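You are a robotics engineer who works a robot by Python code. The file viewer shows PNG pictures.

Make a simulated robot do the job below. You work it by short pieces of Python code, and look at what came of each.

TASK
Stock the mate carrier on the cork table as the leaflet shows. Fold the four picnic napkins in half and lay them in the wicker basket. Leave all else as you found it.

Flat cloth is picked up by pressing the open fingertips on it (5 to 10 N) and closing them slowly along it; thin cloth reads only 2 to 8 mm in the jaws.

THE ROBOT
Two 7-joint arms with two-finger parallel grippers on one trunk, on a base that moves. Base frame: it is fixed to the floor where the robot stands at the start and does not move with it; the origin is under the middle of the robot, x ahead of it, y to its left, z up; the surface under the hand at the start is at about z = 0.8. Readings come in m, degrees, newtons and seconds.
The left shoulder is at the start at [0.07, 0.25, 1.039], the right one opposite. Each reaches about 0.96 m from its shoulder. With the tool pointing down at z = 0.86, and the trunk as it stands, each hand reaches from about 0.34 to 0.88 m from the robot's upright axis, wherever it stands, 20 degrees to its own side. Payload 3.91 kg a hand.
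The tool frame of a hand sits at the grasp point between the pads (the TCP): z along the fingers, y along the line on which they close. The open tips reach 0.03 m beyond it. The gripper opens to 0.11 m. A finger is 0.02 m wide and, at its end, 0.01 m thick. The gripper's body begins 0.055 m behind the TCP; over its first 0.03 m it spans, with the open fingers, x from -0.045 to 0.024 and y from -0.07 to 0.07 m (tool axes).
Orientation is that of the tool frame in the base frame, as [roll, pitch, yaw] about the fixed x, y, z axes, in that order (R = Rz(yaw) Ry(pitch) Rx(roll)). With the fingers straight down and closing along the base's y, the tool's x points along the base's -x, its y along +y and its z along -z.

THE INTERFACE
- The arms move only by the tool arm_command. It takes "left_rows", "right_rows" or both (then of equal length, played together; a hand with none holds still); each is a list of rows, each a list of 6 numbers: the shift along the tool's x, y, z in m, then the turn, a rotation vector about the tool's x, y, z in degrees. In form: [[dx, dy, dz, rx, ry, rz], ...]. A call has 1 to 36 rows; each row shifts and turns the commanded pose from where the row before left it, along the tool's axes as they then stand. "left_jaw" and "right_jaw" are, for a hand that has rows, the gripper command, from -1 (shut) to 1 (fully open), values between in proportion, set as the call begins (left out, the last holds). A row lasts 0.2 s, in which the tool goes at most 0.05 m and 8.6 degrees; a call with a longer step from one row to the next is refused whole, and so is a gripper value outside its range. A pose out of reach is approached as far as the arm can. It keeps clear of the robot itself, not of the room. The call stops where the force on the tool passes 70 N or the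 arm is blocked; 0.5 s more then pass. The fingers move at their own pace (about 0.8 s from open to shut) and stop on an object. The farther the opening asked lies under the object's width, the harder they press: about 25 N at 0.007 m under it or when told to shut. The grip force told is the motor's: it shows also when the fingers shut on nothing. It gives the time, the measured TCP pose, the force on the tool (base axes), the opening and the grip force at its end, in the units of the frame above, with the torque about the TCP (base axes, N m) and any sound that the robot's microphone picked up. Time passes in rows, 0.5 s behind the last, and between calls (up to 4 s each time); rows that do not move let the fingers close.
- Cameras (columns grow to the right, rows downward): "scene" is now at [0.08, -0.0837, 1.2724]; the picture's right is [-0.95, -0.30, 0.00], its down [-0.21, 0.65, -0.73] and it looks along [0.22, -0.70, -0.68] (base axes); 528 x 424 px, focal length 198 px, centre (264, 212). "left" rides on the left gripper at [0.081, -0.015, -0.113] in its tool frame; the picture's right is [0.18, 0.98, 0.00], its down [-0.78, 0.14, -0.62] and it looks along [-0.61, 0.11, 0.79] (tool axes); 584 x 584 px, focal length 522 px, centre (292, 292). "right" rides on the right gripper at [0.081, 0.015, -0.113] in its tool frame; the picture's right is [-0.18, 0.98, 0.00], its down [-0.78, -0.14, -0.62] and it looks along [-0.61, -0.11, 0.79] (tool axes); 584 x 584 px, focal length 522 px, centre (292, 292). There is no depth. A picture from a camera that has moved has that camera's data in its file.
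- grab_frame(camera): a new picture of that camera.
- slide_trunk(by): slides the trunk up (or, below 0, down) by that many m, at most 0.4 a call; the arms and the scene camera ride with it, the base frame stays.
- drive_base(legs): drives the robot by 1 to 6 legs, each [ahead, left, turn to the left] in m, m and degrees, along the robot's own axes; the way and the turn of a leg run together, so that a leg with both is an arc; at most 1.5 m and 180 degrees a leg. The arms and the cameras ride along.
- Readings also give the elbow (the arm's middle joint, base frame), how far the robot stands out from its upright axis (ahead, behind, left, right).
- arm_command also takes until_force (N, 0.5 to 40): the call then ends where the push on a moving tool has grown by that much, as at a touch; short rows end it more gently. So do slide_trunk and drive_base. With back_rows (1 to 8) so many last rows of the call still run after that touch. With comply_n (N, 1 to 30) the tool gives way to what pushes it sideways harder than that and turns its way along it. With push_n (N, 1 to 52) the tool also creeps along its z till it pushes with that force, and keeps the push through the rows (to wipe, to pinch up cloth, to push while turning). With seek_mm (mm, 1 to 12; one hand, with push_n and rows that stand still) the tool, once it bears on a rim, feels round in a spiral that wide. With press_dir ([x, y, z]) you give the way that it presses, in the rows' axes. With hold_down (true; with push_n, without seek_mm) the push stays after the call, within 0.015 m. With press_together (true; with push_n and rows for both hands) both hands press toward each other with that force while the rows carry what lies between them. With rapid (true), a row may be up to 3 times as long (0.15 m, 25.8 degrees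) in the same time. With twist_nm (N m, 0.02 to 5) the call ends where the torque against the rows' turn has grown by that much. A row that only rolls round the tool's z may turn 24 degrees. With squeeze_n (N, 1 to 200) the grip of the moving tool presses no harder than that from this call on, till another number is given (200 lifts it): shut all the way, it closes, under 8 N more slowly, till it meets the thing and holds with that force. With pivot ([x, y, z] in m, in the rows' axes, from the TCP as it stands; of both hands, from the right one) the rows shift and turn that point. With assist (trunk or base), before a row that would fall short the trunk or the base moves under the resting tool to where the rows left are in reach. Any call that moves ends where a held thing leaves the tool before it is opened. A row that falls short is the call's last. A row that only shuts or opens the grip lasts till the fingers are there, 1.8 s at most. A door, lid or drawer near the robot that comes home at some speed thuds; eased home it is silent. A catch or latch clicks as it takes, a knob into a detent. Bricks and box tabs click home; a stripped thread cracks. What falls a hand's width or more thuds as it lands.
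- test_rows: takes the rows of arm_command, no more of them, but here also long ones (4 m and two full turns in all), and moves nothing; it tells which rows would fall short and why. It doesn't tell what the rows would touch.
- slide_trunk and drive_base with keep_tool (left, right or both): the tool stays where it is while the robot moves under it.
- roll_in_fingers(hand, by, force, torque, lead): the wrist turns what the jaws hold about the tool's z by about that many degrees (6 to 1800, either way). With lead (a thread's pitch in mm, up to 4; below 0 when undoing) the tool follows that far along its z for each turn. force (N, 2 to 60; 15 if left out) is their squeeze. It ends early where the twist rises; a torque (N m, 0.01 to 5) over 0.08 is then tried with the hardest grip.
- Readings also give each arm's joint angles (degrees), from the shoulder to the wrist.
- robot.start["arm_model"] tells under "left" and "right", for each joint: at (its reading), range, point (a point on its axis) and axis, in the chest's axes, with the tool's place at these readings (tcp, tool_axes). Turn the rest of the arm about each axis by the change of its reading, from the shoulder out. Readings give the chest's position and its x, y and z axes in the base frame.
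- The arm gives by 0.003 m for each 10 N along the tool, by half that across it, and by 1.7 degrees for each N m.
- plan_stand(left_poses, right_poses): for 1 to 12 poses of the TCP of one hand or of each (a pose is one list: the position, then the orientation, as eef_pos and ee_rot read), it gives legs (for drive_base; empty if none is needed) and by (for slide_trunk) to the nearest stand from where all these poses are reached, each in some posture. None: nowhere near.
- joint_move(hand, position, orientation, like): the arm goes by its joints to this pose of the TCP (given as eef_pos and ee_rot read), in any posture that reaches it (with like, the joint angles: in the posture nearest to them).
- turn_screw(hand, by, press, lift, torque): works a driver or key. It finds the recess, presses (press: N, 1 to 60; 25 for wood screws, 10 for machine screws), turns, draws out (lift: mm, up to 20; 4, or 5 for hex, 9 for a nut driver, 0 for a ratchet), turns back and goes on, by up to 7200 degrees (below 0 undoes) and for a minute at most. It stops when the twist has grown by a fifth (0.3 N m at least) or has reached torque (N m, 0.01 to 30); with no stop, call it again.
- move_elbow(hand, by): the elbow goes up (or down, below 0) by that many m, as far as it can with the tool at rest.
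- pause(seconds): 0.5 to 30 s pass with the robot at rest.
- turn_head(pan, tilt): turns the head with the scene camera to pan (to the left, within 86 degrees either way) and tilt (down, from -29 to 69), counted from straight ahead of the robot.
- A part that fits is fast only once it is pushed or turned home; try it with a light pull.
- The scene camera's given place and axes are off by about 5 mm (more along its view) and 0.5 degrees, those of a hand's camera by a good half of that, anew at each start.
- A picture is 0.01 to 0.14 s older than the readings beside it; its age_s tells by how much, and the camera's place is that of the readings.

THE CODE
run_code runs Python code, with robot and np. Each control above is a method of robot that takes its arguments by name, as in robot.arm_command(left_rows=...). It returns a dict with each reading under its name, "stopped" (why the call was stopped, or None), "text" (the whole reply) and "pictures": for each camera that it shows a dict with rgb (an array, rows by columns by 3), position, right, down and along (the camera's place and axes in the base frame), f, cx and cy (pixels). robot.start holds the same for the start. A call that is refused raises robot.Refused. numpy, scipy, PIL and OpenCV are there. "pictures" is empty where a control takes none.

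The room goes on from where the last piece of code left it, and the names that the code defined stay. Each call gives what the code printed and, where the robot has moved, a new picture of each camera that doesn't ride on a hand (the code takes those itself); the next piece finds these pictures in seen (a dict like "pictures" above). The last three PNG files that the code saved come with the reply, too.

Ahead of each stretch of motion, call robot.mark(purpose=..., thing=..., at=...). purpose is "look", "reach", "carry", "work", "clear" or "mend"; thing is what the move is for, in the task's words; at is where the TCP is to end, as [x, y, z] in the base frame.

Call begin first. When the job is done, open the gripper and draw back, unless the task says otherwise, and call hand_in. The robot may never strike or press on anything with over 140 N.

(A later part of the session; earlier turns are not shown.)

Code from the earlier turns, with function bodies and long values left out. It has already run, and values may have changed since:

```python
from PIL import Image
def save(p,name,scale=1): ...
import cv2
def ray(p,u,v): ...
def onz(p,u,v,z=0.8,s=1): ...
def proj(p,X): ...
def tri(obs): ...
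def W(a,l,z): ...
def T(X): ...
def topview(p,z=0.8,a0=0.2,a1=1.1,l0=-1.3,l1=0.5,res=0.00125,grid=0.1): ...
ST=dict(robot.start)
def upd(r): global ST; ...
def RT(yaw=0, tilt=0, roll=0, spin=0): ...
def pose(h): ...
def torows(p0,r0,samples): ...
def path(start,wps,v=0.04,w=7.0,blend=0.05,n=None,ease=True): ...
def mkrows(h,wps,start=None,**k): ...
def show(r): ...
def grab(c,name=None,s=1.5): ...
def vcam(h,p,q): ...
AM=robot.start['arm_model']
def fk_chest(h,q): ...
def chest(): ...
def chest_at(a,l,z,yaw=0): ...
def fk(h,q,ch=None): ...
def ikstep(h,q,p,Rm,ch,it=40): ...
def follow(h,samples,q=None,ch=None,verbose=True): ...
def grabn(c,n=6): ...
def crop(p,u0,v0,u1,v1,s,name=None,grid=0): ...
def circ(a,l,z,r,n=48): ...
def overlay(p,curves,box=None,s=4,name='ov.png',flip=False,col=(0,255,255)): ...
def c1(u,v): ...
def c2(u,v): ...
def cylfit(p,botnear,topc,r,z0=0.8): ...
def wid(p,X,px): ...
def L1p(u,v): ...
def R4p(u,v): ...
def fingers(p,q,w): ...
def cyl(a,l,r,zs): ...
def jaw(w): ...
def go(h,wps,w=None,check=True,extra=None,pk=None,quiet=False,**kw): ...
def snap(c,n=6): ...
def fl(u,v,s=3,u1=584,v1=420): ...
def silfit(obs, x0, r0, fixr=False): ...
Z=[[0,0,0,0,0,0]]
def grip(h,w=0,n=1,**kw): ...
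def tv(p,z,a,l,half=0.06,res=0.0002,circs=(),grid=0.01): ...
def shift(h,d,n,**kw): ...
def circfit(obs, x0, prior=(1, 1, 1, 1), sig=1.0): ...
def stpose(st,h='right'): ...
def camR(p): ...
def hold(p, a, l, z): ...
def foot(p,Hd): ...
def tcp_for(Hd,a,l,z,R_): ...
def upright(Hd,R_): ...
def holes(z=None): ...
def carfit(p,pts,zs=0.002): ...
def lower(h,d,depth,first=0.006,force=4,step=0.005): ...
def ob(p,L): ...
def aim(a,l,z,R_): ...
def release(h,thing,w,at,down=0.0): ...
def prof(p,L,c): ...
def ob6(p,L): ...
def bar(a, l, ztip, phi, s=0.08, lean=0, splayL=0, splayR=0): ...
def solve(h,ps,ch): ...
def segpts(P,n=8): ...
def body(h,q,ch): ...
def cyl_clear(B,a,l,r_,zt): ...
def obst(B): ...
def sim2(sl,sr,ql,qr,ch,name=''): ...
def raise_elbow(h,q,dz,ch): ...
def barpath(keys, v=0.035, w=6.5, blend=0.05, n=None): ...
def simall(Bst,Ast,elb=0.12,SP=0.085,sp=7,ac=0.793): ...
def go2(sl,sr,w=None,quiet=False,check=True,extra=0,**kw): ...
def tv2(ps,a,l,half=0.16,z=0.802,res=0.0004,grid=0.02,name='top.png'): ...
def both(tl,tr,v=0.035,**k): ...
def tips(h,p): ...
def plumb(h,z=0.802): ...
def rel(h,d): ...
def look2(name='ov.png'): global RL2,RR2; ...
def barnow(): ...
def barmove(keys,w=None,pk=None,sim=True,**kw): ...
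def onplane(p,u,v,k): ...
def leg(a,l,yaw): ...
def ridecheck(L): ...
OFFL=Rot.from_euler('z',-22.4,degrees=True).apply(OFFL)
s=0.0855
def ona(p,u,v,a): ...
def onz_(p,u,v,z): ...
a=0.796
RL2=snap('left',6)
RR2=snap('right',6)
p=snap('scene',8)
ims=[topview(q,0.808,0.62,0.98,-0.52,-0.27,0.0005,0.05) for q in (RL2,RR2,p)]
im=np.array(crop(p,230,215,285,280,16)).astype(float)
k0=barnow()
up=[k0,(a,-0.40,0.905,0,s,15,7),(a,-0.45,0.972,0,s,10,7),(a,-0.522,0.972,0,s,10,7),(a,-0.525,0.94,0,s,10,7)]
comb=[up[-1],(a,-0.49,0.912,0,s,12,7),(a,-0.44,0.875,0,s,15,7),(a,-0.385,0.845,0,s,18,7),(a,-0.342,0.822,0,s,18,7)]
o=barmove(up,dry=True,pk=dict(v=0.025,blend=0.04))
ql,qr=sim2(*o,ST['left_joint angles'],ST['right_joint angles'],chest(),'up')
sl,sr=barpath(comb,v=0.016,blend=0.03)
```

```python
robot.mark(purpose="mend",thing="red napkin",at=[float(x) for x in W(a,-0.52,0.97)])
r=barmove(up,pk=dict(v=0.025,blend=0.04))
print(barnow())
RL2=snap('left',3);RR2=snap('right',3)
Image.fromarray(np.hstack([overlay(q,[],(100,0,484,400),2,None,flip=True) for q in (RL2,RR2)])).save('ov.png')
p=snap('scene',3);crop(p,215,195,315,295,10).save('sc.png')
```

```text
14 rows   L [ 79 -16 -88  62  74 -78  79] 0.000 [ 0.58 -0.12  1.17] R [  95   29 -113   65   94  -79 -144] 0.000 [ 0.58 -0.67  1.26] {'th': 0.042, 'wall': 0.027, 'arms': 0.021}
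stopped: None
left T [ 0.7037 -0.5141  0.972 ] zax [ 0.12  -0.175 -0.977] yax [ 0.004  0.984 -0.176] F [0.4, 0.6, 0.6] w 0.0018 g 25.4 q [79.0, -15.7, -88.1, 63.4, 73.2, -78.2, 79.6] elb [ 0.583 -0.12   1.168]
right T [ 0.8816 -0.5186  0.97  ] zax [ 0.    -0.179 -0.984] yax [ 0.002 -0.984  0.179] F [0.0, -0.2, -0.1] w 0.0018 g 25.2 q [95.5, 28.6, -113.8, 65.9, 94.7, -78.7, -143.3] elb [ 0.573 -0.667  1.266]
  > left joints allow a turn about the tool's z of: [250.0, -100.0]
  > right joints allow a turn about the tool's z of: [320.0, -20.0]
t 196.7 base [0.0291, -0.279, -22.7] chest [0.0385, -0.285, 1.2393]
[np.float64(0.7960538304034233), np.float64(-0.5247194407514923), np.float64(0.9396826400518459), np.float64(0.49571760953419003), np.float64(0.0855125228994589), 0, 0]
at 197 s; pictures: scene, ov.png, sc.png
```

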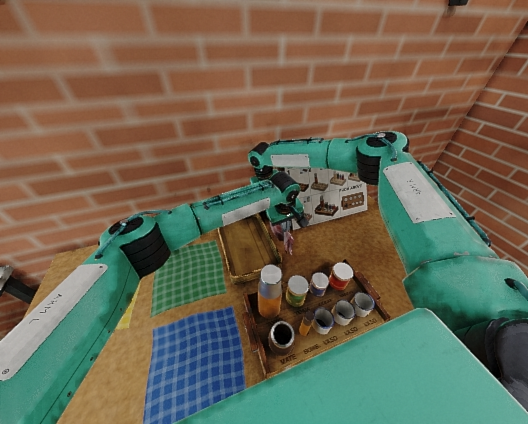

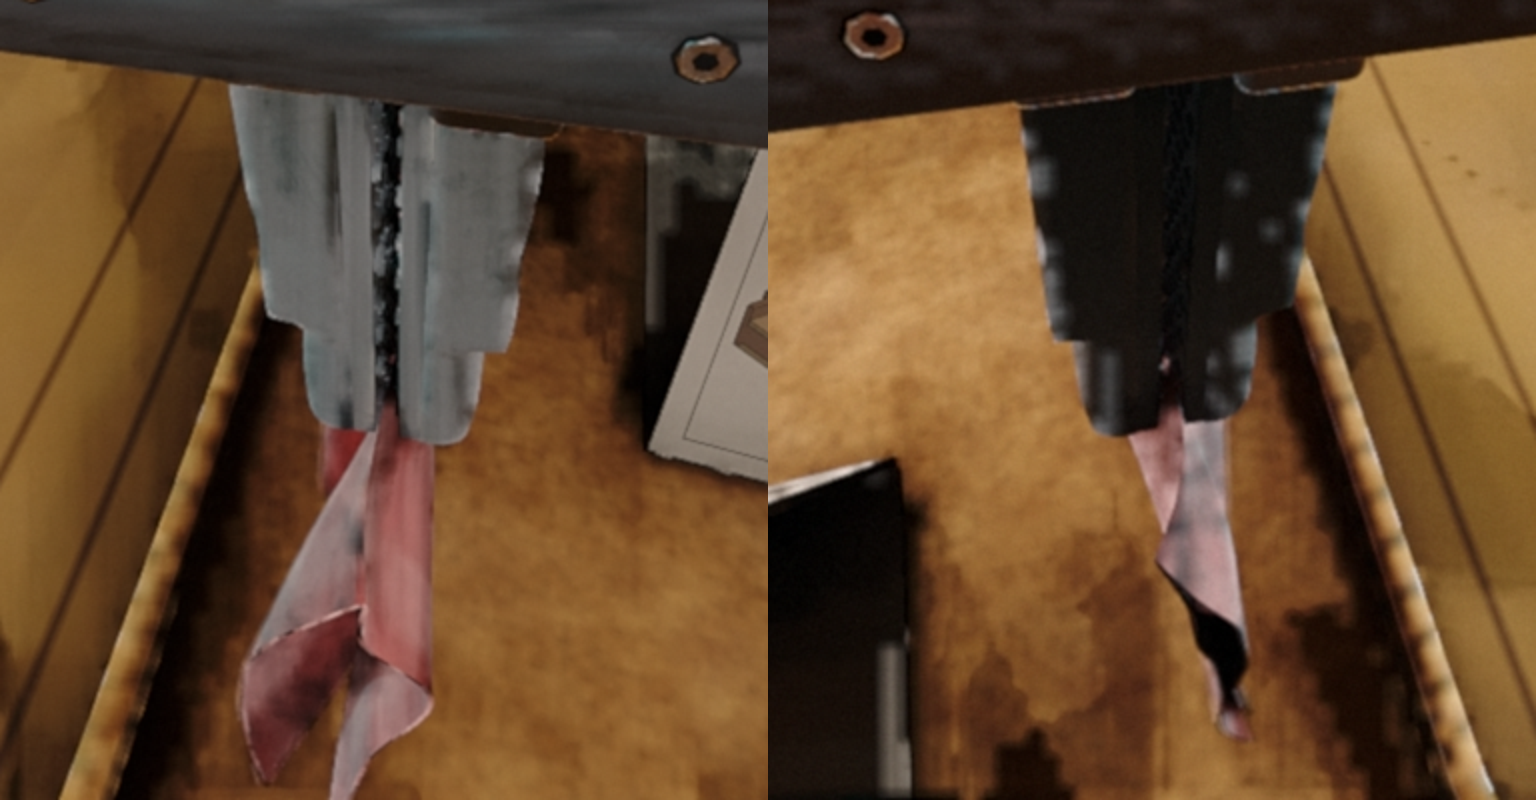

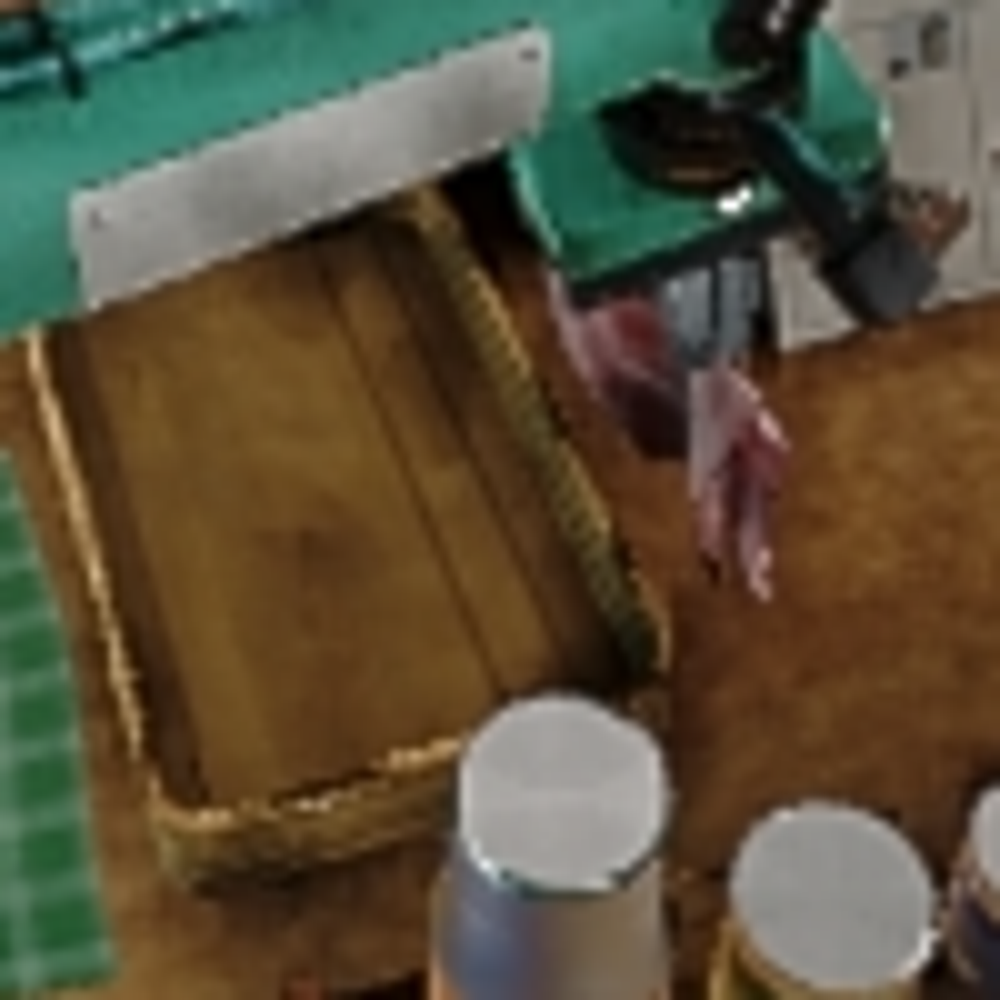

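```python
k0=barnow();k0[5]=10;k0[6]=7
comb=[k0,(a,-0.495,0.912,0,s,12,7),(a,-0.445,0.872,0,s,15,7),(a,-0.39,0.843,0,s,18,7),(a,-0.343,0.822,0,s,18,7)]
robot.mark(purpose="carry",thing="red napkin",at=[float(x) for x in W(a,-0.335,0.85)])
r=barmove(comb,pk=dict(v=0.015,blend=0.03))
print(barnow())
def bview():
    global RL2,RR2,p
    RL2=snap('left',4);RR2=snap('right',4);p=snap('scene',6)
    Image.fromarray(np.hstack([topview(q,0.808,0.62,0.98,-0.52,-0.27,0.0005,0.05) for q in (RL2,RR2,p)])).save('tv.png')
    Image.fromarray(np.vstack([overlay(q,[],(0,0,584,400),2,None,flip=True) for q in (RL2,RR2)])).save('ov.png')
    im=np.array(crop(p,205,195,305,295,10)).astype(float);Image.fromarray((255*(im/255)**0.7).astype(np.uint8)).save('sc.png')
bview()
```

```text
17 rows   L [ 68  14 -92  88  65 -63  78] 0.000 [0.58 0.08 1.09] R [  82    1 -117   43   91  -79 -135] 0.000 [ 0.61 -0.48  1.18] {'th': 0.041, 'gr': 0.084, 'wall': 0.027, 'arms': 0.023}
stopped: None
left T [ 0.7037 -0.3274  0.8556] zax [ 0.117 -0.302 -0.946] yax [-0.001  0.953 -0.304] F [0.4, 0.8, 0.7] w 0.0018 g 25.0 q [68.4, 13.6, -92.4, 89.0, 65.7, -63.7, 78.9] elb [0.575 0.082 1.094]
right T [ 0.8813 -0.3339  0.8513] zax [-0.004 -0.302 -0.953] yax [-0.002 -0.953  0.302] F [0.0, -0.2, 0.1] w 0.0018 g 25.1 q [82.6, 2.0, -115.8, 44.3, 90.7, -78.8, -134.3] elb [ 0.608 -0.488  1.179]
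  > left joints allow a turn about the tool's z of: [250.0, -130.0]
  > right joints allow a turn about the tool's z of: [310.0, -30.0]
t 202.0 base [0.0291, -0.279, -22.7] chest [0.0393, -0.2833, 1.239]
[np.float64(0.7957688870181473), np.float64(-0.34275100939953806), np.float64(0.823059292409607), np.float64(-0.16029793220451338), np.float64(0.08536755897052622), 0, 0]
at 202 s; pictures: scene, tv.png, ov.png, sc.png
```

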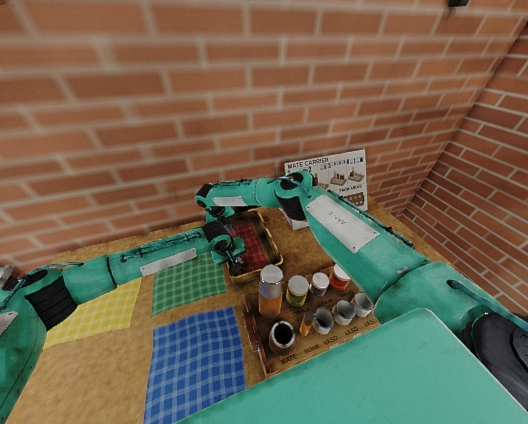

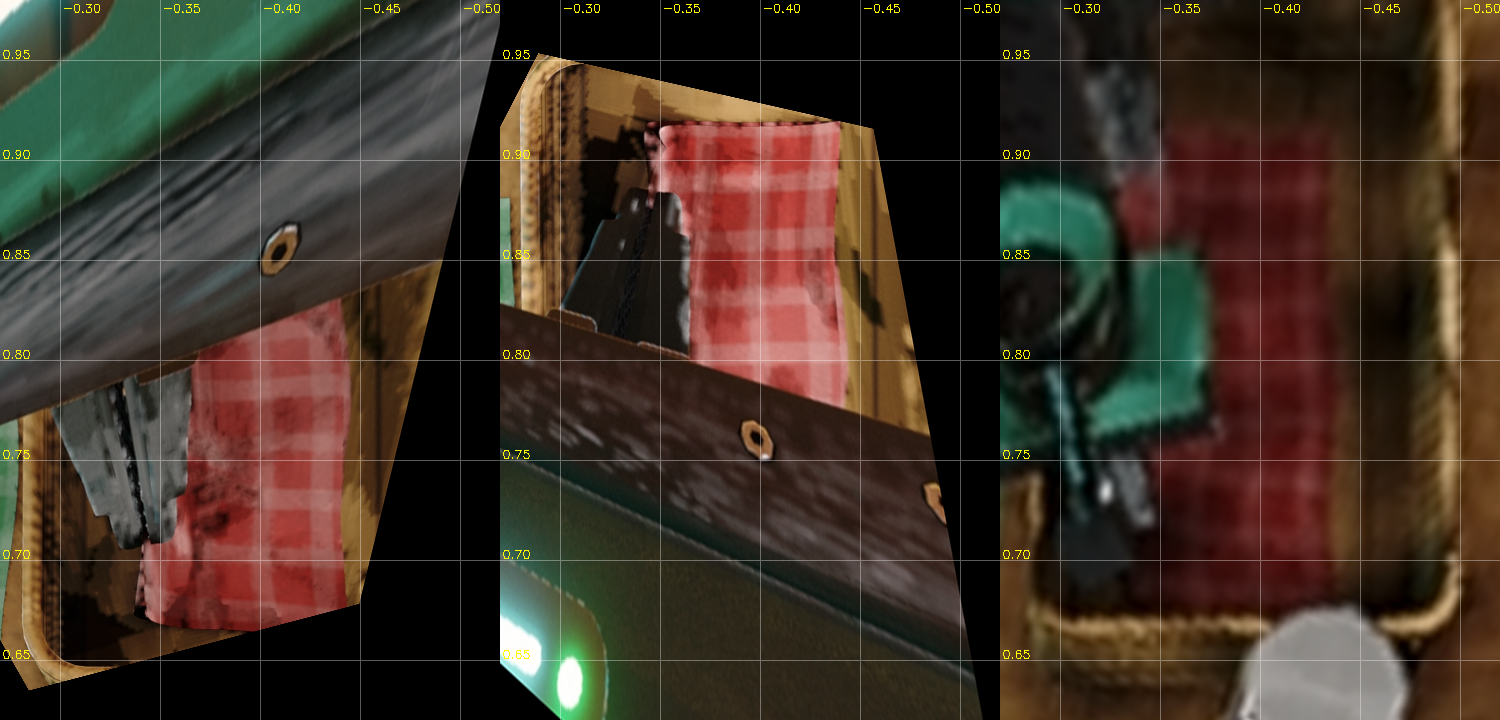

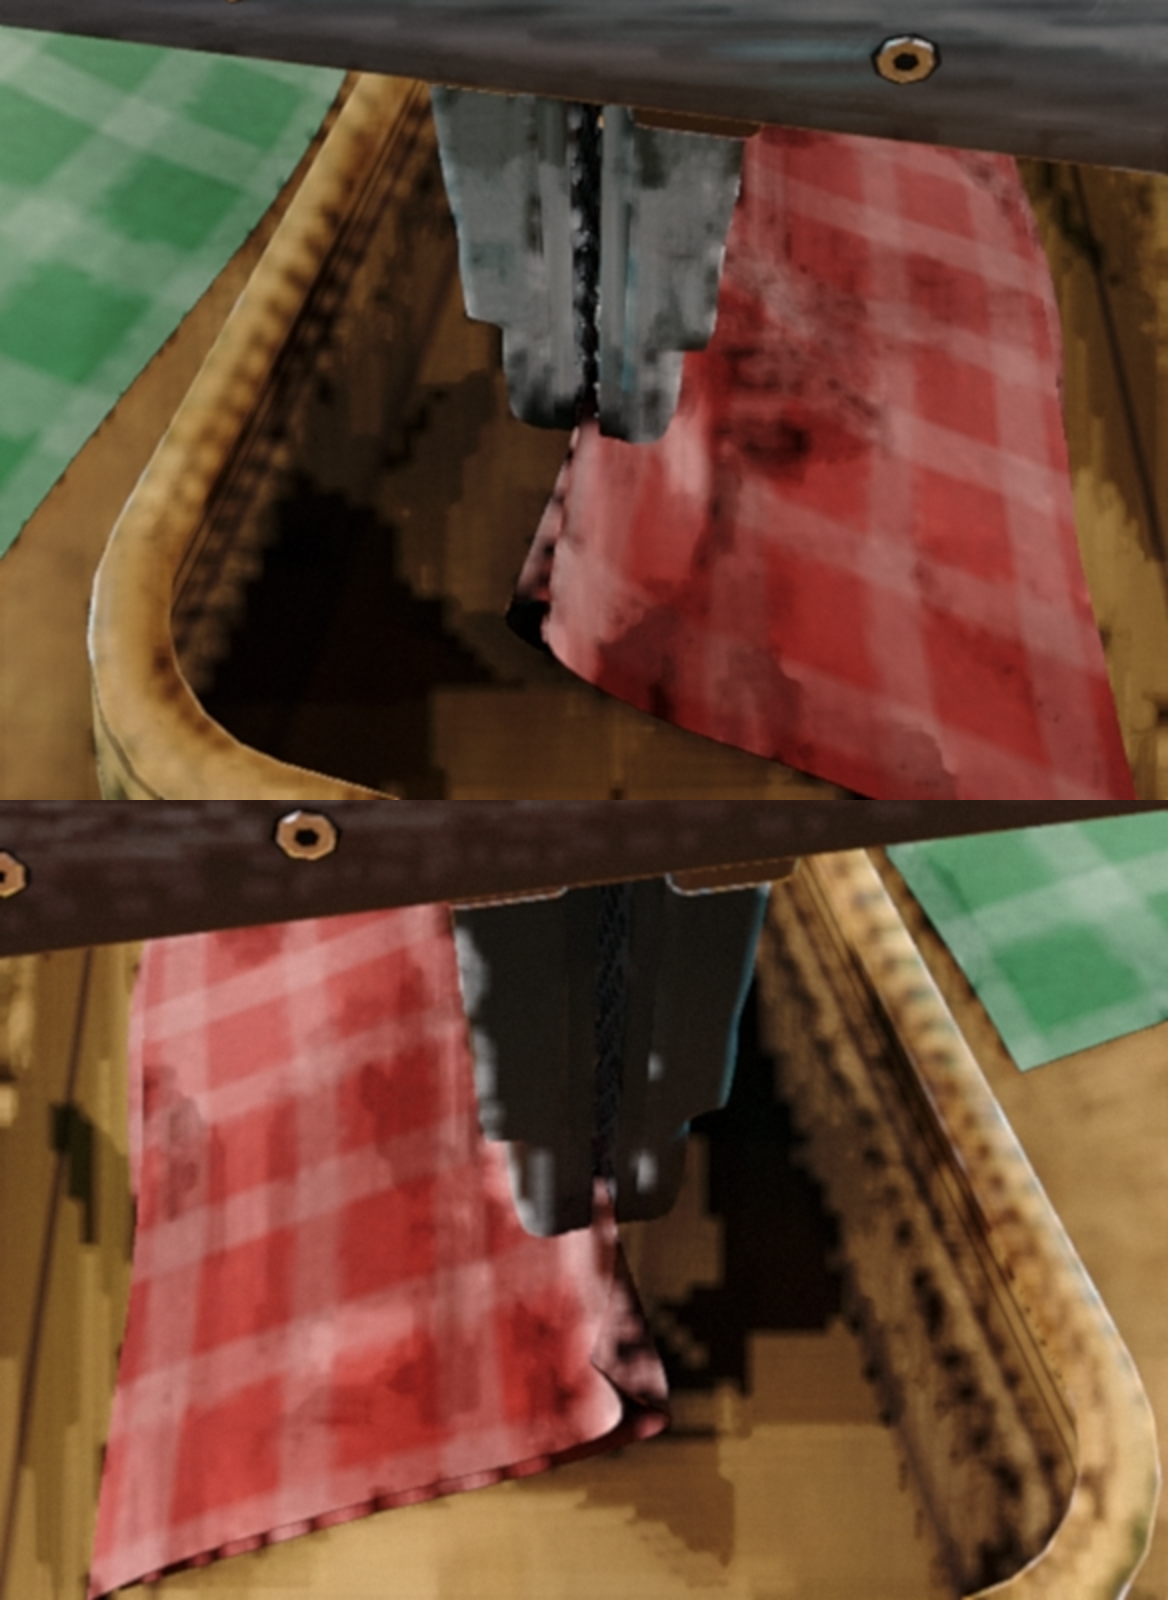

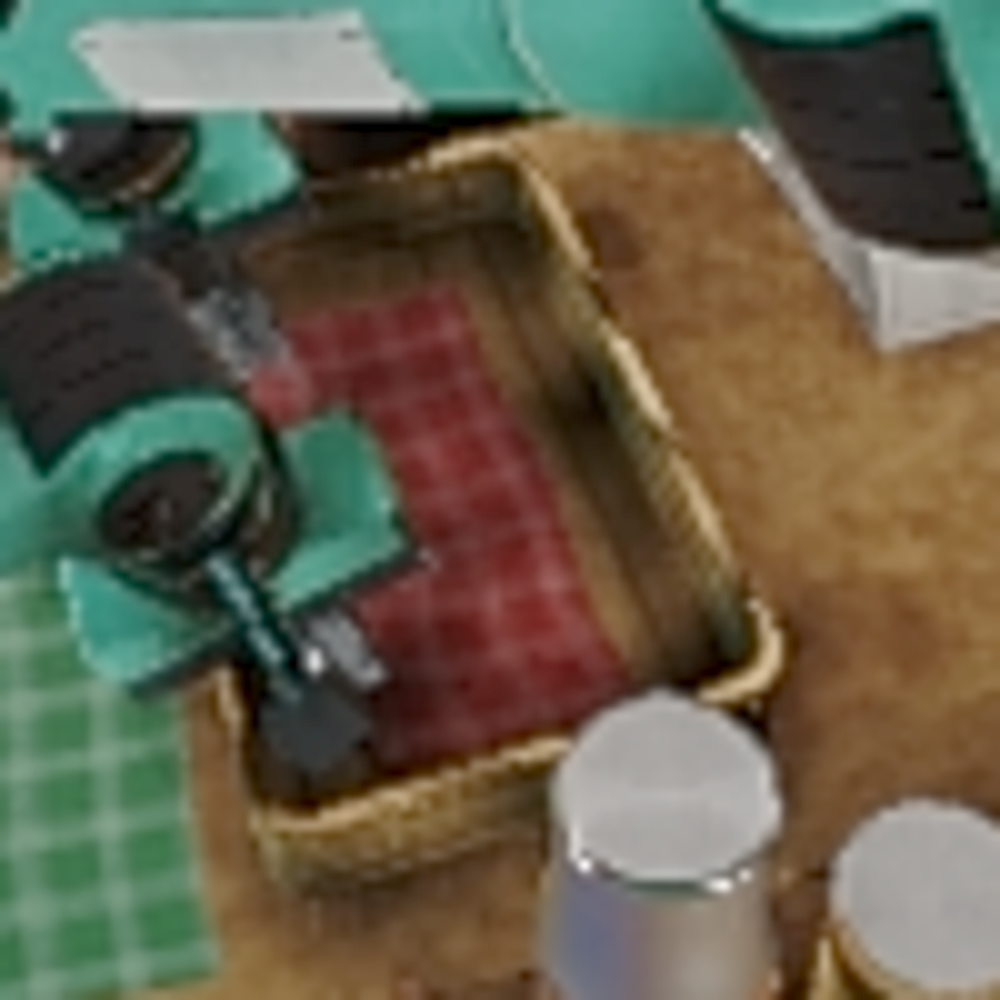

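```python
k0=barnow();k0[5]=18;k0[6]=7
k1=(a,-0.339,0.817,0,s,18,7)
r=barmove([k0,k1],pk=dict(v=0.015,n=2),sim=False,quiet=True);show(r)
robot.mark(purpose="clear",thing="red napkin",at=[float(x) for x in W(a-0.01,-0.30,0.96)])
r=upd(robot.arm_command(left_rows=Z*2,right_rows=Z*2,left_jaw=jaw(0.02),right_jaw=jaw(0.02)));show(r)
r=barmove([k1,(a,-0.330,0.85,0,s,18,7),(a-0.005,-0.315,0.93,-3,s,14,7)],pk=dict(v=0.022,blend=0.03))
bview()
```

```text
stopped: None
left T [ 0.7033 -0.3233  0.8487] zax [ 0.124 -0.304 -0.944] yax [ 0.     0.952 -0.307] F [0.8, 0.1, 0.5] w 0.0018 g 25.0 q [67.8, 14.1, -92.6, 89.2, 64.8, -62.9, 78.9] elb [0.572 0.086 1.09 ]
right T [ 0.8815 -0.33    0.8449] zax [ 0.001 -0.312 -0.95 ] yax [ 0.003 -0.95   0.312] F [0.0, -0.1, 0.2] w 0.0018 g 25.4 q [81.8, 0.9, -116.1, 42.9, 90.1, -78.6, -134.7] elb [ 0.607 -0.481  1.174]
  > left joints allow a turn about the tool's z of: [260.0, -130.0]
  > right joints allow a turn about the tool's z of: [310.0, -30.0]
t 202.9 base [0.0291, -0.279, -22.7] chest [0.0393, -0.2832, 1.239]
stopped: None
left T [ 0.7032 -0.3235  0.8488] zax [ 0.124 -0.304 -0.944] yax [ 0.     0.952 -0.307] F [0.6, 0.5, 0.8] w 0.0198 g 0.2 q [67.8, 14.1, -92.6, 89.2, 64.8, -63.0, 78.9] elb [0.572 0.086 1.09 ]
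right T [ 0.8822 -0.3297  0.845 ] zax [-0.001 -0.312 -0.95 ] yax [ 0.004 -0.95   0.312] F [0.0, -0.1, 0.2] w 0.0198 g 0.0 q [81.7, 0.7, -116.1, 42.4, 90.1, -78.7, -134.9] elb [ 0.608 -0.479  1.173]
  > left joints allow a turn about the tool's z of: [260.0, -130.0]
  > right joints allow a turn about the tool's z of: [310.0, -30.0]
t 203.7 base [0.0291, -0.279, -22.7] chest [0.0394, -0.2832, 1.239]
8 rows    L [ 78  17 -89  97  74 -74  78] 0.000 [0.59 0.11 1.16] R [  92    5 -112   53   96  -84 -130] 0.000 [ 0.62 -0.51  1.24] {'th': 0.066, 'wall': 0.027, 'arms': 0.043}
stopped: None
left T [ 0.6981 -0.2966  0.9629] zax [ 0.11  -0.249 -0.962] yax [ 0.05   0.968 -0.245] F [0.5, 0.6, 0.6] w 0.0198 g 0.1 q [77.4, 17.9, -88.0, 98.1, 73.8, -74.4, 78.2] elb [0.587 0.111 1.154]
right T [ 0.8765 -0.3121  0.9586] zax [-0.009 -0.243 -0.97 ] yax [-0.05  -0.969  0.244] F [-0.1, -0.1, -0.2] w 0.0198 g 0.1 q [92.5, 5.2, -112.9, 54.1, 96.3, -83.9, -128.8] elb [ 0.612 -0.511  1.248]
  > left joints allow a turn about the tool's z of: [250.0, -130.0]
  > right joints allow a turn about the tool's z of: [300.0, -40.0]
t 205.8 base [0.0291, -0.279, -22.7] chest [0.0395, -0.2831, 1.2375]
at 206 s; pictures: scene, tv.png, ov.png, sc.png
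```

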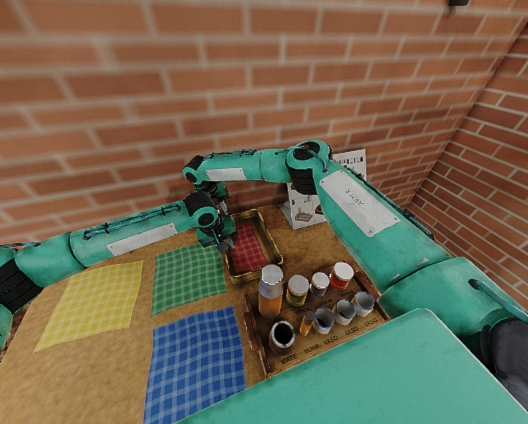

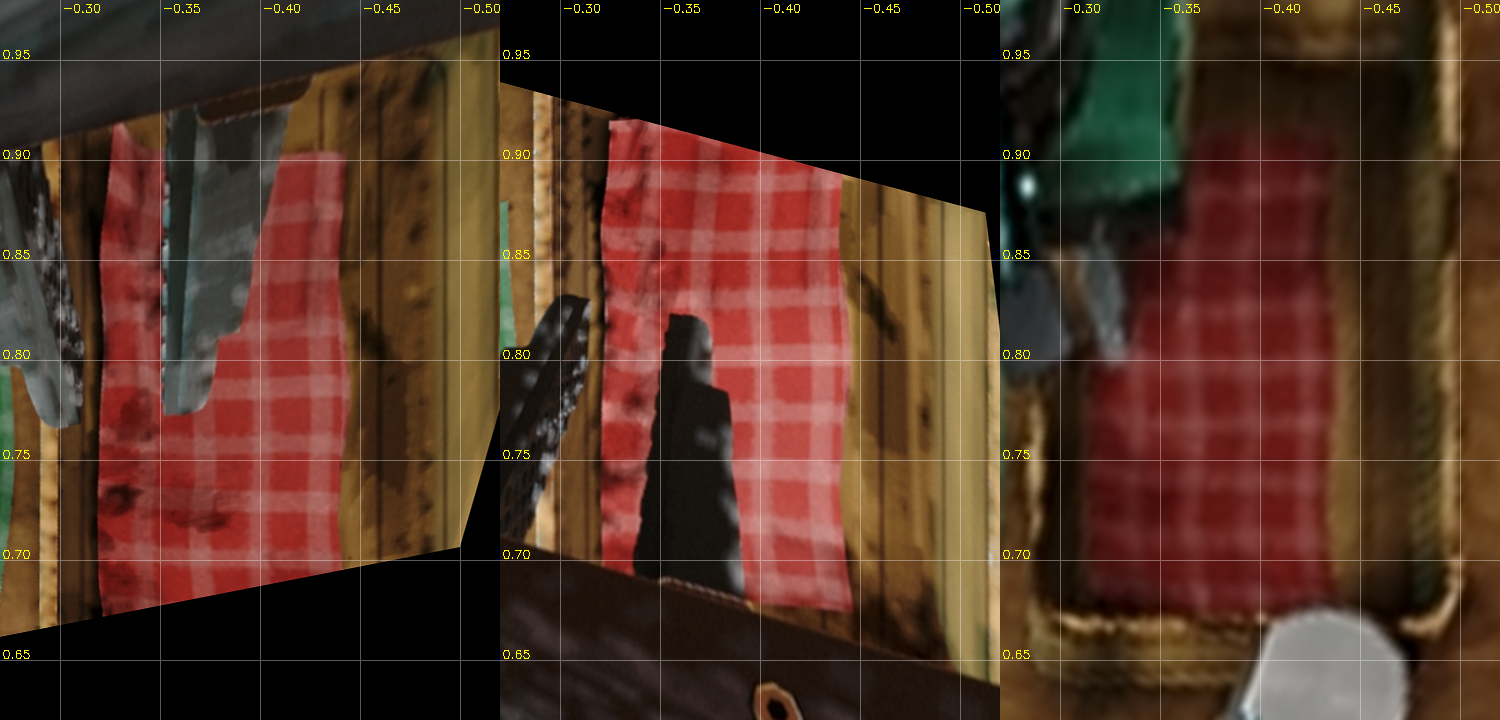

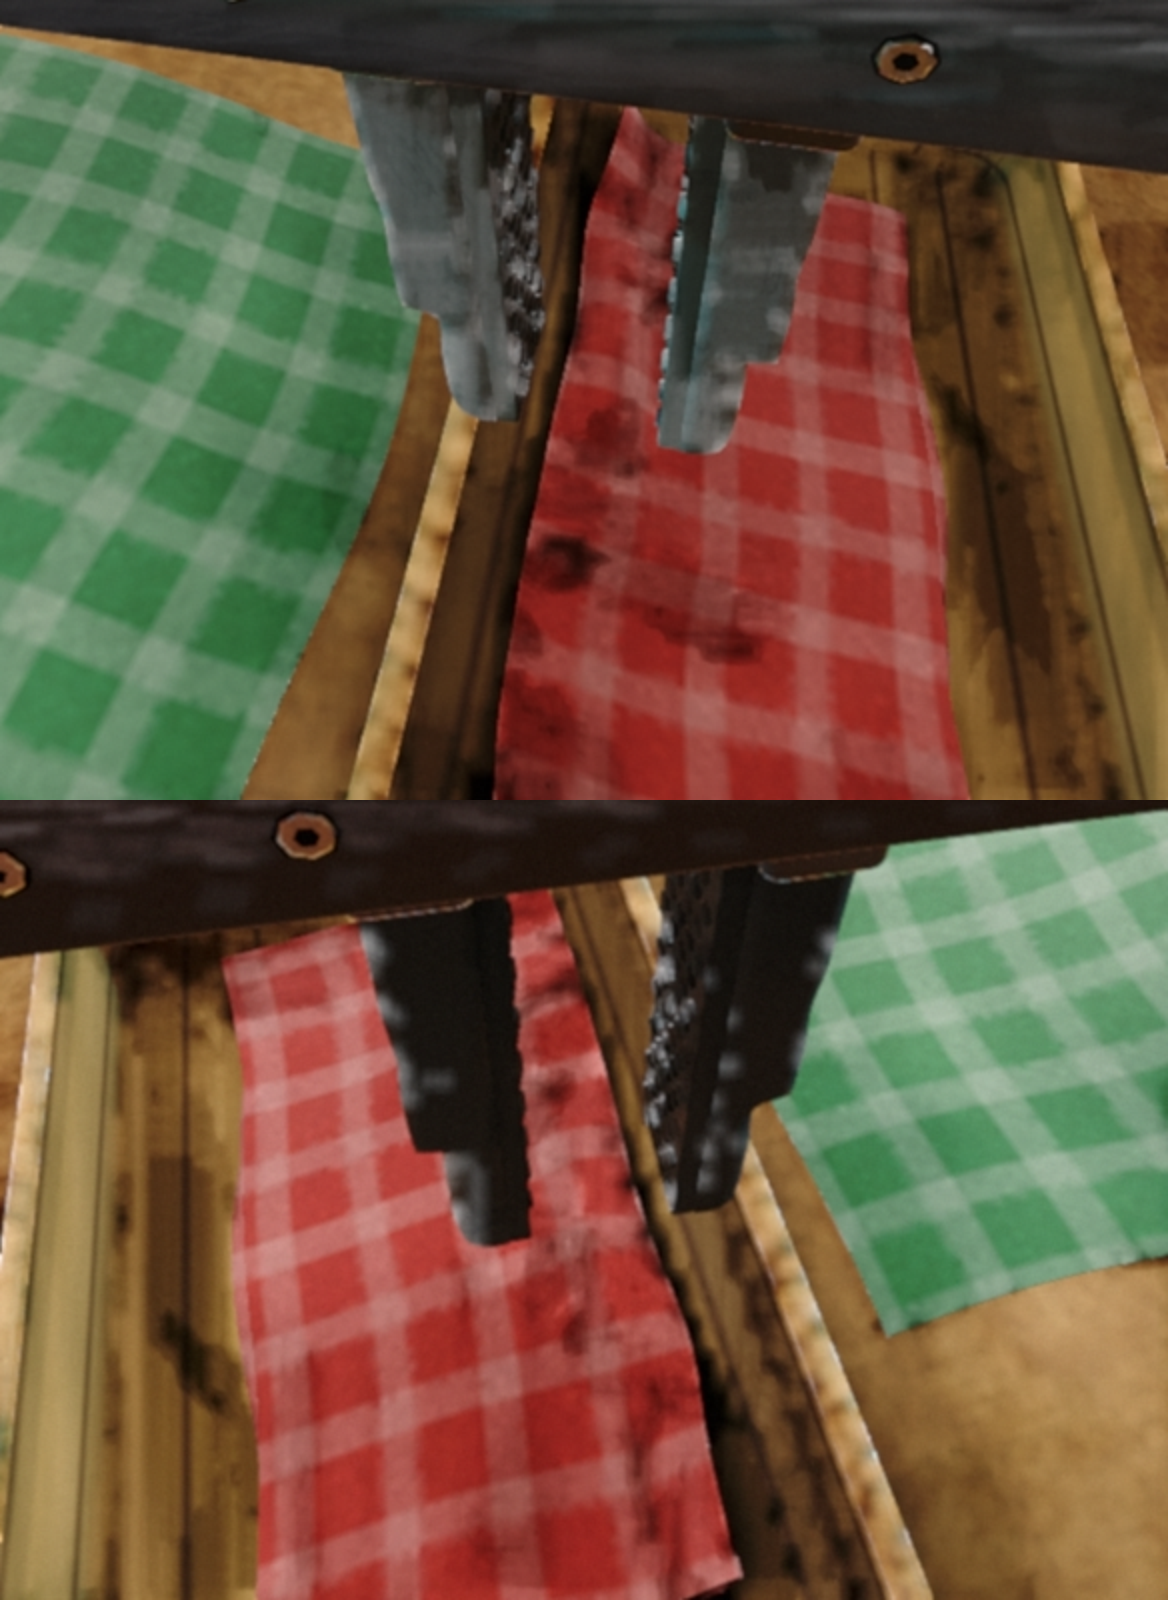

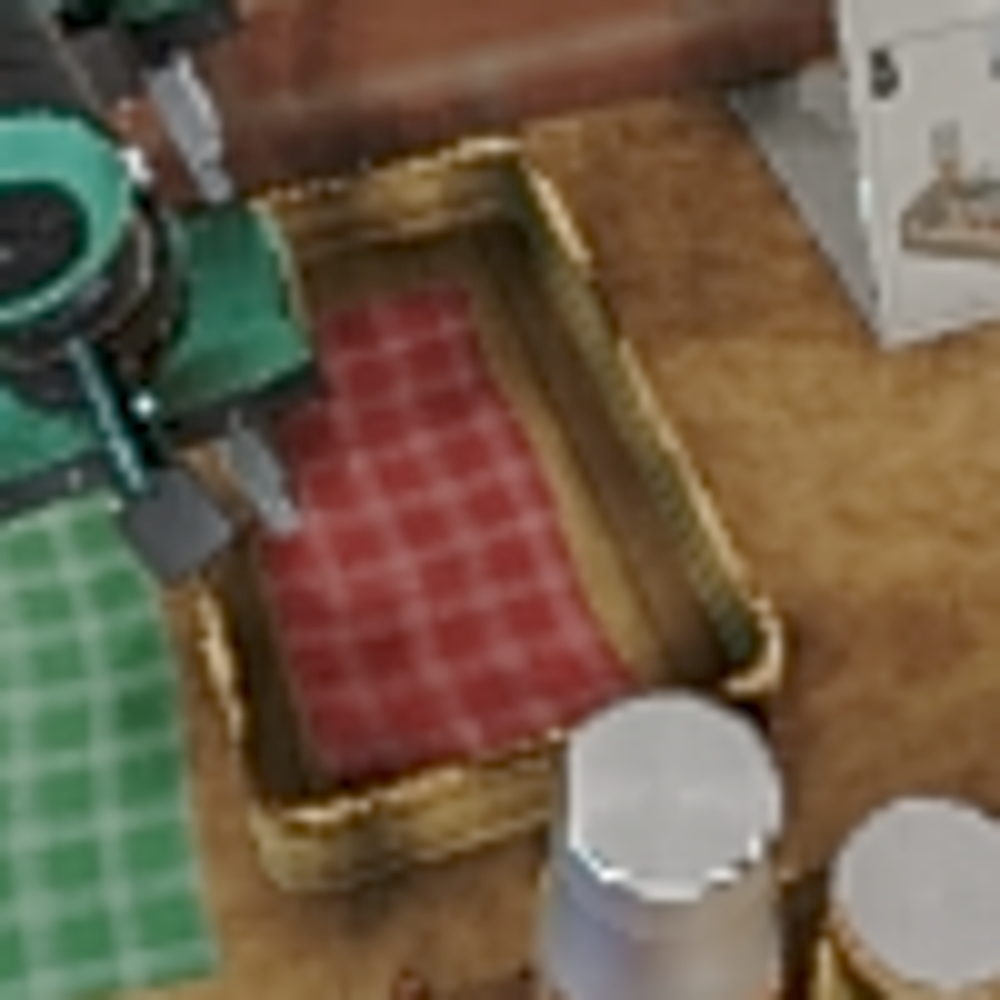

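```python
Image.fromarray(topview(p,0.801,0.28,0.95,-0.35,0.35,0.0007,0.05)).save('tv.png')
k0=barnow();k0[5]=14;k0[6]=7
SP=0.085
for via in [(0.70,-0.2,0.97,-55,SP,4,3),(0.72,-0.2,0.99,-60,SP,0,3)]:
    keys=[k0,via,(0.55,-0.14,0.96,-90,SP,0,0),(0.455,-0.143,0.92,-93,SP,0,0)]
    o=barmove(keys,dry=True,sim=False)
    ql,qr=sim2(*o,ST['left_joint angles'],ST['right_joint angles'],chest(),'to blue')
    sl,sr=barpath([keys[-1],(0.455,-0.143,0.80,-93,SP,0,0)])
    sim2([(x+OFFL,y) for x,y in sl],sr,ql,qr,chest(),'down')
```

```text
to blue   L [ 78  53 -99 144  70 -85   0] 0.013 [0.46 0.32 1.18] R [ 100    7 -115  129   82  -65   35] 0.000 [ 0.61 -0.52  1.3 ] {'th': 0.033, 'wall': 0.036, 'arms': 0.06}
down      L [  65   51 -108  136   51  -77   -2] 0.008 [0.45 0.31 1.12] R [  87    4 -126  121   67  -61   37] 0.000 [ 0.61 -0.5   1.21] {'th': 0.001, 'arms': 0.072}
to blue   L [  78   53 -100  144   70  -85    1] 0.013 [0.46 0.32 1.18] R [ 100    7 -116  129   82  -65   35] 0.000 [ 0.61 -0.52  1.3 ] {'th': 0.032, 'wall': 0.035, 'arms': 0.06}
down      L [  65   51 -108  136   51  -77   -1] 0.008 [0.45 0.31 1.12] R [  87    4 -126  121   67  -61   37] 0.000 [ 0.61 -0.5   1.21] {'th': 0.001, 'arms': 0.072}
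at 206 s; pictures: tv.png
```

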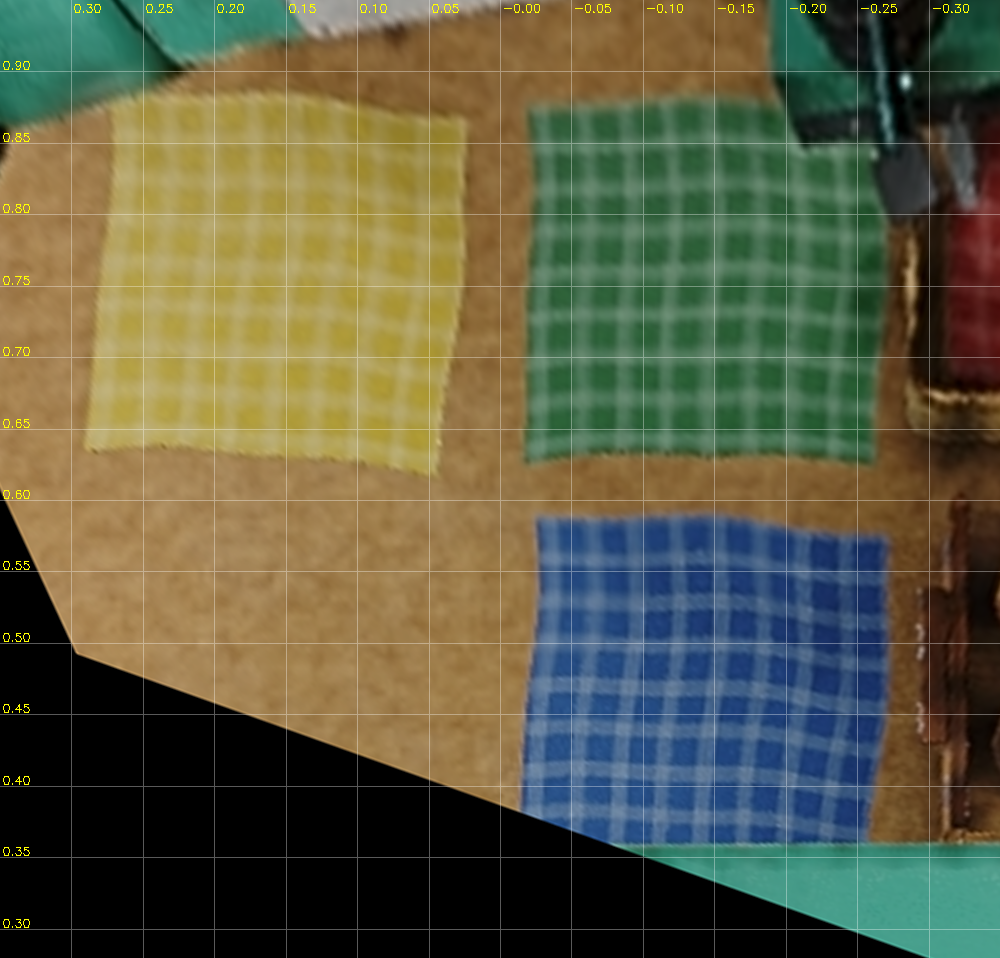

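```python
print(AM['left']['range'],AM['right']['range'])
def thdetail(q):
    B=body('right',q,chest());X,rad=B
    c=[cyl_clear((X[i:i+1],rad[i:i+1]),0.505,-0.382,0.033,1.04) for i in range(len(X))];i=int(np.argmin(c))
    return i,len(X),np.round(T(X[i]),3),rad[i],round(float(c[i]),3),'cam',round(float(c[-2]),3)
hov=(0.52,-0.14,0.93,-92,SP,0,0)
keys=[k0,(0.70,-0.2,0.97,-55,SP,4,3),hov]
o=barmove(keys,dry=True,sim=False)
ql0,qr0=sim2(*o,ST['left_joint angles'],ST['right_joint angles'],chest(),'to blue')
for dz in (0,0.03,0.06,0.09):
    qr=raise_elbow('right',qr0,dz,chest())
    sl,sr=barpath([hov,(0.46,-0.143,0.86,-93,SP,0,0),(0.455,-0.143,0.80,-93,SP,0,0)],blend=0.03)
    print(dz,np.round(qr))
    ql,qr=sim2([(x+OFFL,y) for x,y in sl],sr,ql0,qr,chest(),'down');print(thdetail(qr))
```

```text
[[-66.0, 170.0], [-23.0, 147.0], [-147.0, 147.0], [2.0, 144.0], [-164.0, 164.0], [-115.0, 115.0], [-172.0, 172.0]] [[-66.0, 170.0], [-23.0, 147.0], [-147.0, 147.0], [2.0, 144.0], [-164.0, 164.0], [-115.0, 115.0], [-172.0, 172.0]]
to blue   L [ 82  53 -97 137  76 -84  -7] 0.000 [0.47 0.32 1.2 ] R [ 101   11 -114  121   87  -66   21] 0.000 [ 0.61 -0.55  1.3 ] {'th': 0.024, 'wall': 0.036, 'arms': 0.06}
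0 [ 101.   11. -114.  121.   87.  -66.   21.]
down      L [  65   51 -108  136   51  -77   -1] 0.000 [0.45 0.31 1.12] R [  86    5 -125  121   66  -62   36] 0.000 [ 0.61 -0.51  1.2 ] {'th': -0.002, 'arms': 0.072}
(27, 45, array([ 0.521, -0.334,  1.087]), np.float64(0.052), -0.002, 'cam', 0.041)
0.03 [ 105.    9. -118.  121.   90.  -60.   21.]
down      L [  65   51 -108  136   51  -77   -1] 0.000 [0.45 0.31 1.12] R [  90    2 -129  121   68  -57   39] 0.000 [ 0.62 -0.49  1.23] {'th': 0.009, 'arms': 0.072}
(28, 45, array([ 0.504, -0.301,  1.078]), np.float64(0.052), 0.009, 'cam', 0.041)
0.06 [ 110.    6. -122.  121.   93.  -55.   21.]
down      L [  65   51 -108  136   51  -77   -1] 0.000 [0.45 0.31 1.12] R [  94   -2 -132  121   69  -52   42] 0.000 [ 0.61 -0.46  1.25] {'th': 0.018, 'arms': 0.072}
(28, 45, array([ 0.503, -0.294,  1.086]), np.float64(0.052), 0.02, 'cam', 0.041)
0.09 [ 114.    3. -126.  121.   96.  -49.   20.]
down      L [  65   51 -108  136   51  -77   -1] 0.000 [0.45 0.31 1.12] R [  99   -6 -136  121   70  -46   45] 0.000 [ 0.61 -0.44  1.28] {'th': 0.018, 'arms': 0.072}
(28, 45, array([ 0.502, -0.286,  1.095]), np.float64(0.052), 0.032, 'cam', 0.041)
at 206 s; pictures: none, as the robot has not moved
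```

```python
robot.mark(purpose="reach",thing="blue napkin",at=[float(x) for x in W(0.455,-0.143,0.83)])
r=barmove(keys,w=0.05,pk=dict(v=0.04,blend=0.08,w=7.5))
RL2=snap('left',4);RR2=snap('right',4)
Image.fromarray(np.hstack([topview(q,0.801,0.30,0.66,-0.33,0.03,0.0005,0.05) for q in (RL2,RR2)])).save('tv.png')
```

```text
15 rows   L [ 82  53 -97 137  76 -84  -7] 0.000 [0.47 0.32 1.2 ] R [ 101   11 -114  121   87  -66   21] 0.000 [ 0.61 -0.55  1.3 ] {'th': 0.024, 'wall': 0.036, 'arms': 0.061}
stopped: None
left T [ 0.5204 -0.0489  0.9629] zax [ 0.002 -0.004 -1.   ] yax [ 0.999 -0.035  0.002] F [-0.3, -0.1, 0.3] w 0.0498 g 0.0 q [81.4, 53.0, -97.4, 136.8, 75.7, -83.9, -7.4] elb [0.462 0.314 1.198]
right T [ 0.517  -0.2231  0.9603] zax [-0.002 -0.003 -1.   ] yax [-0.999  0.04   0.002] F [0.1, -0.3, 0.0] w 0.0498 g 0.1 q [100.8, 10.7, -114.1, 121.2, 87.9, -65.8, 21.3] elb [ 0.604 -0.549  1.305]
  > left joints allow a turn about the tool's z of: [160.0, -180.0]
  > right joints allow a turn about the tool's z of: [150.0, -190.0]
t 209.8 base [0.0291, -0.279, -22.7] chest [0.0385, -0.2813, 1.238]
at 210 s; pictures: scene, tv.png
```

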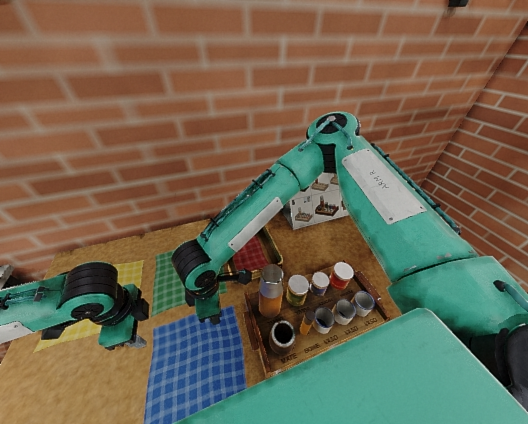

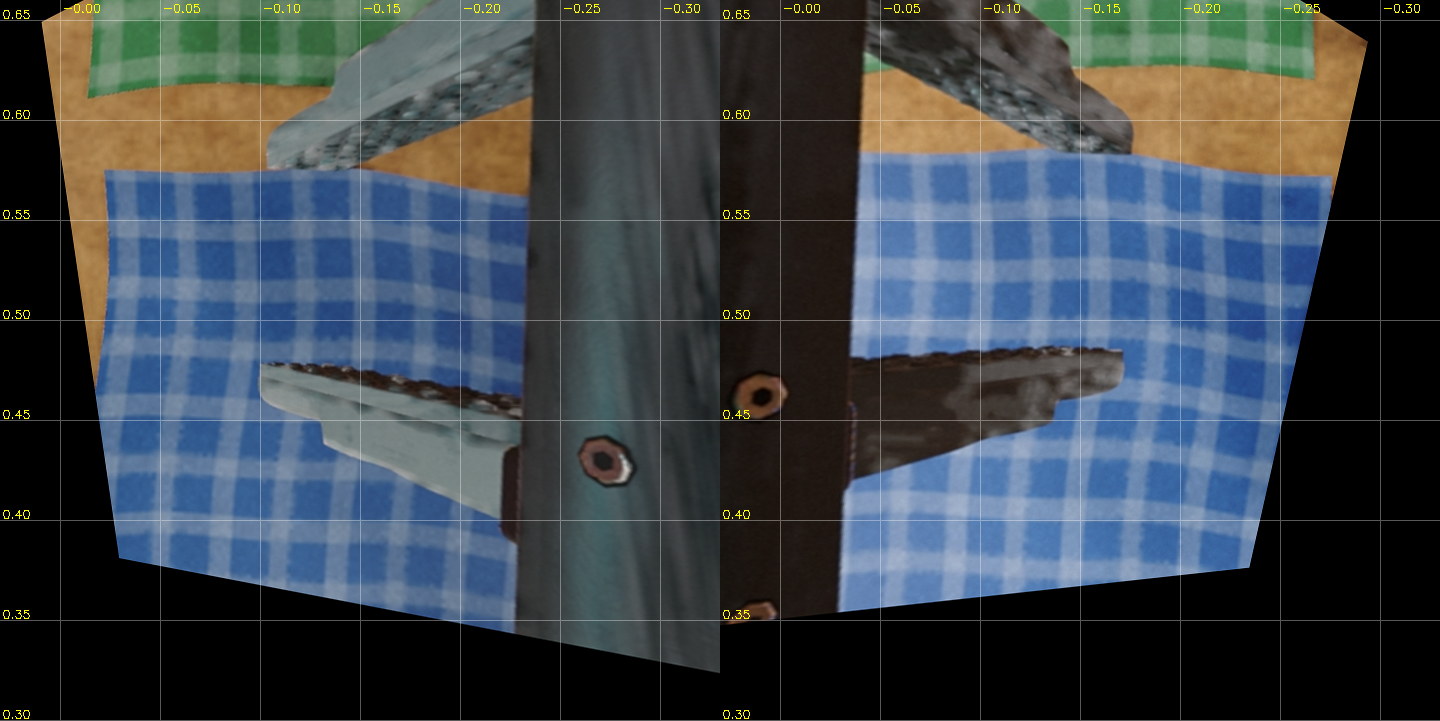

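```python
ims=[]
for n_ in ['S4','S9','S45','S46','S47','RR']:
    q=globals()[n_];im=topview(q,0.801,0.30,0.62,-0.30,0.01,0.0006,0.05);cv2.putText(im,n_,(200,40),0,1,(255,0,0),2);ims.append(im)
Image.fromarray(np.vstack([np.hstack(ims[:3]),np.hstack(ims[3:])])).save('tv.png')
```

```text
at 210 s; pictures: tv.png
```

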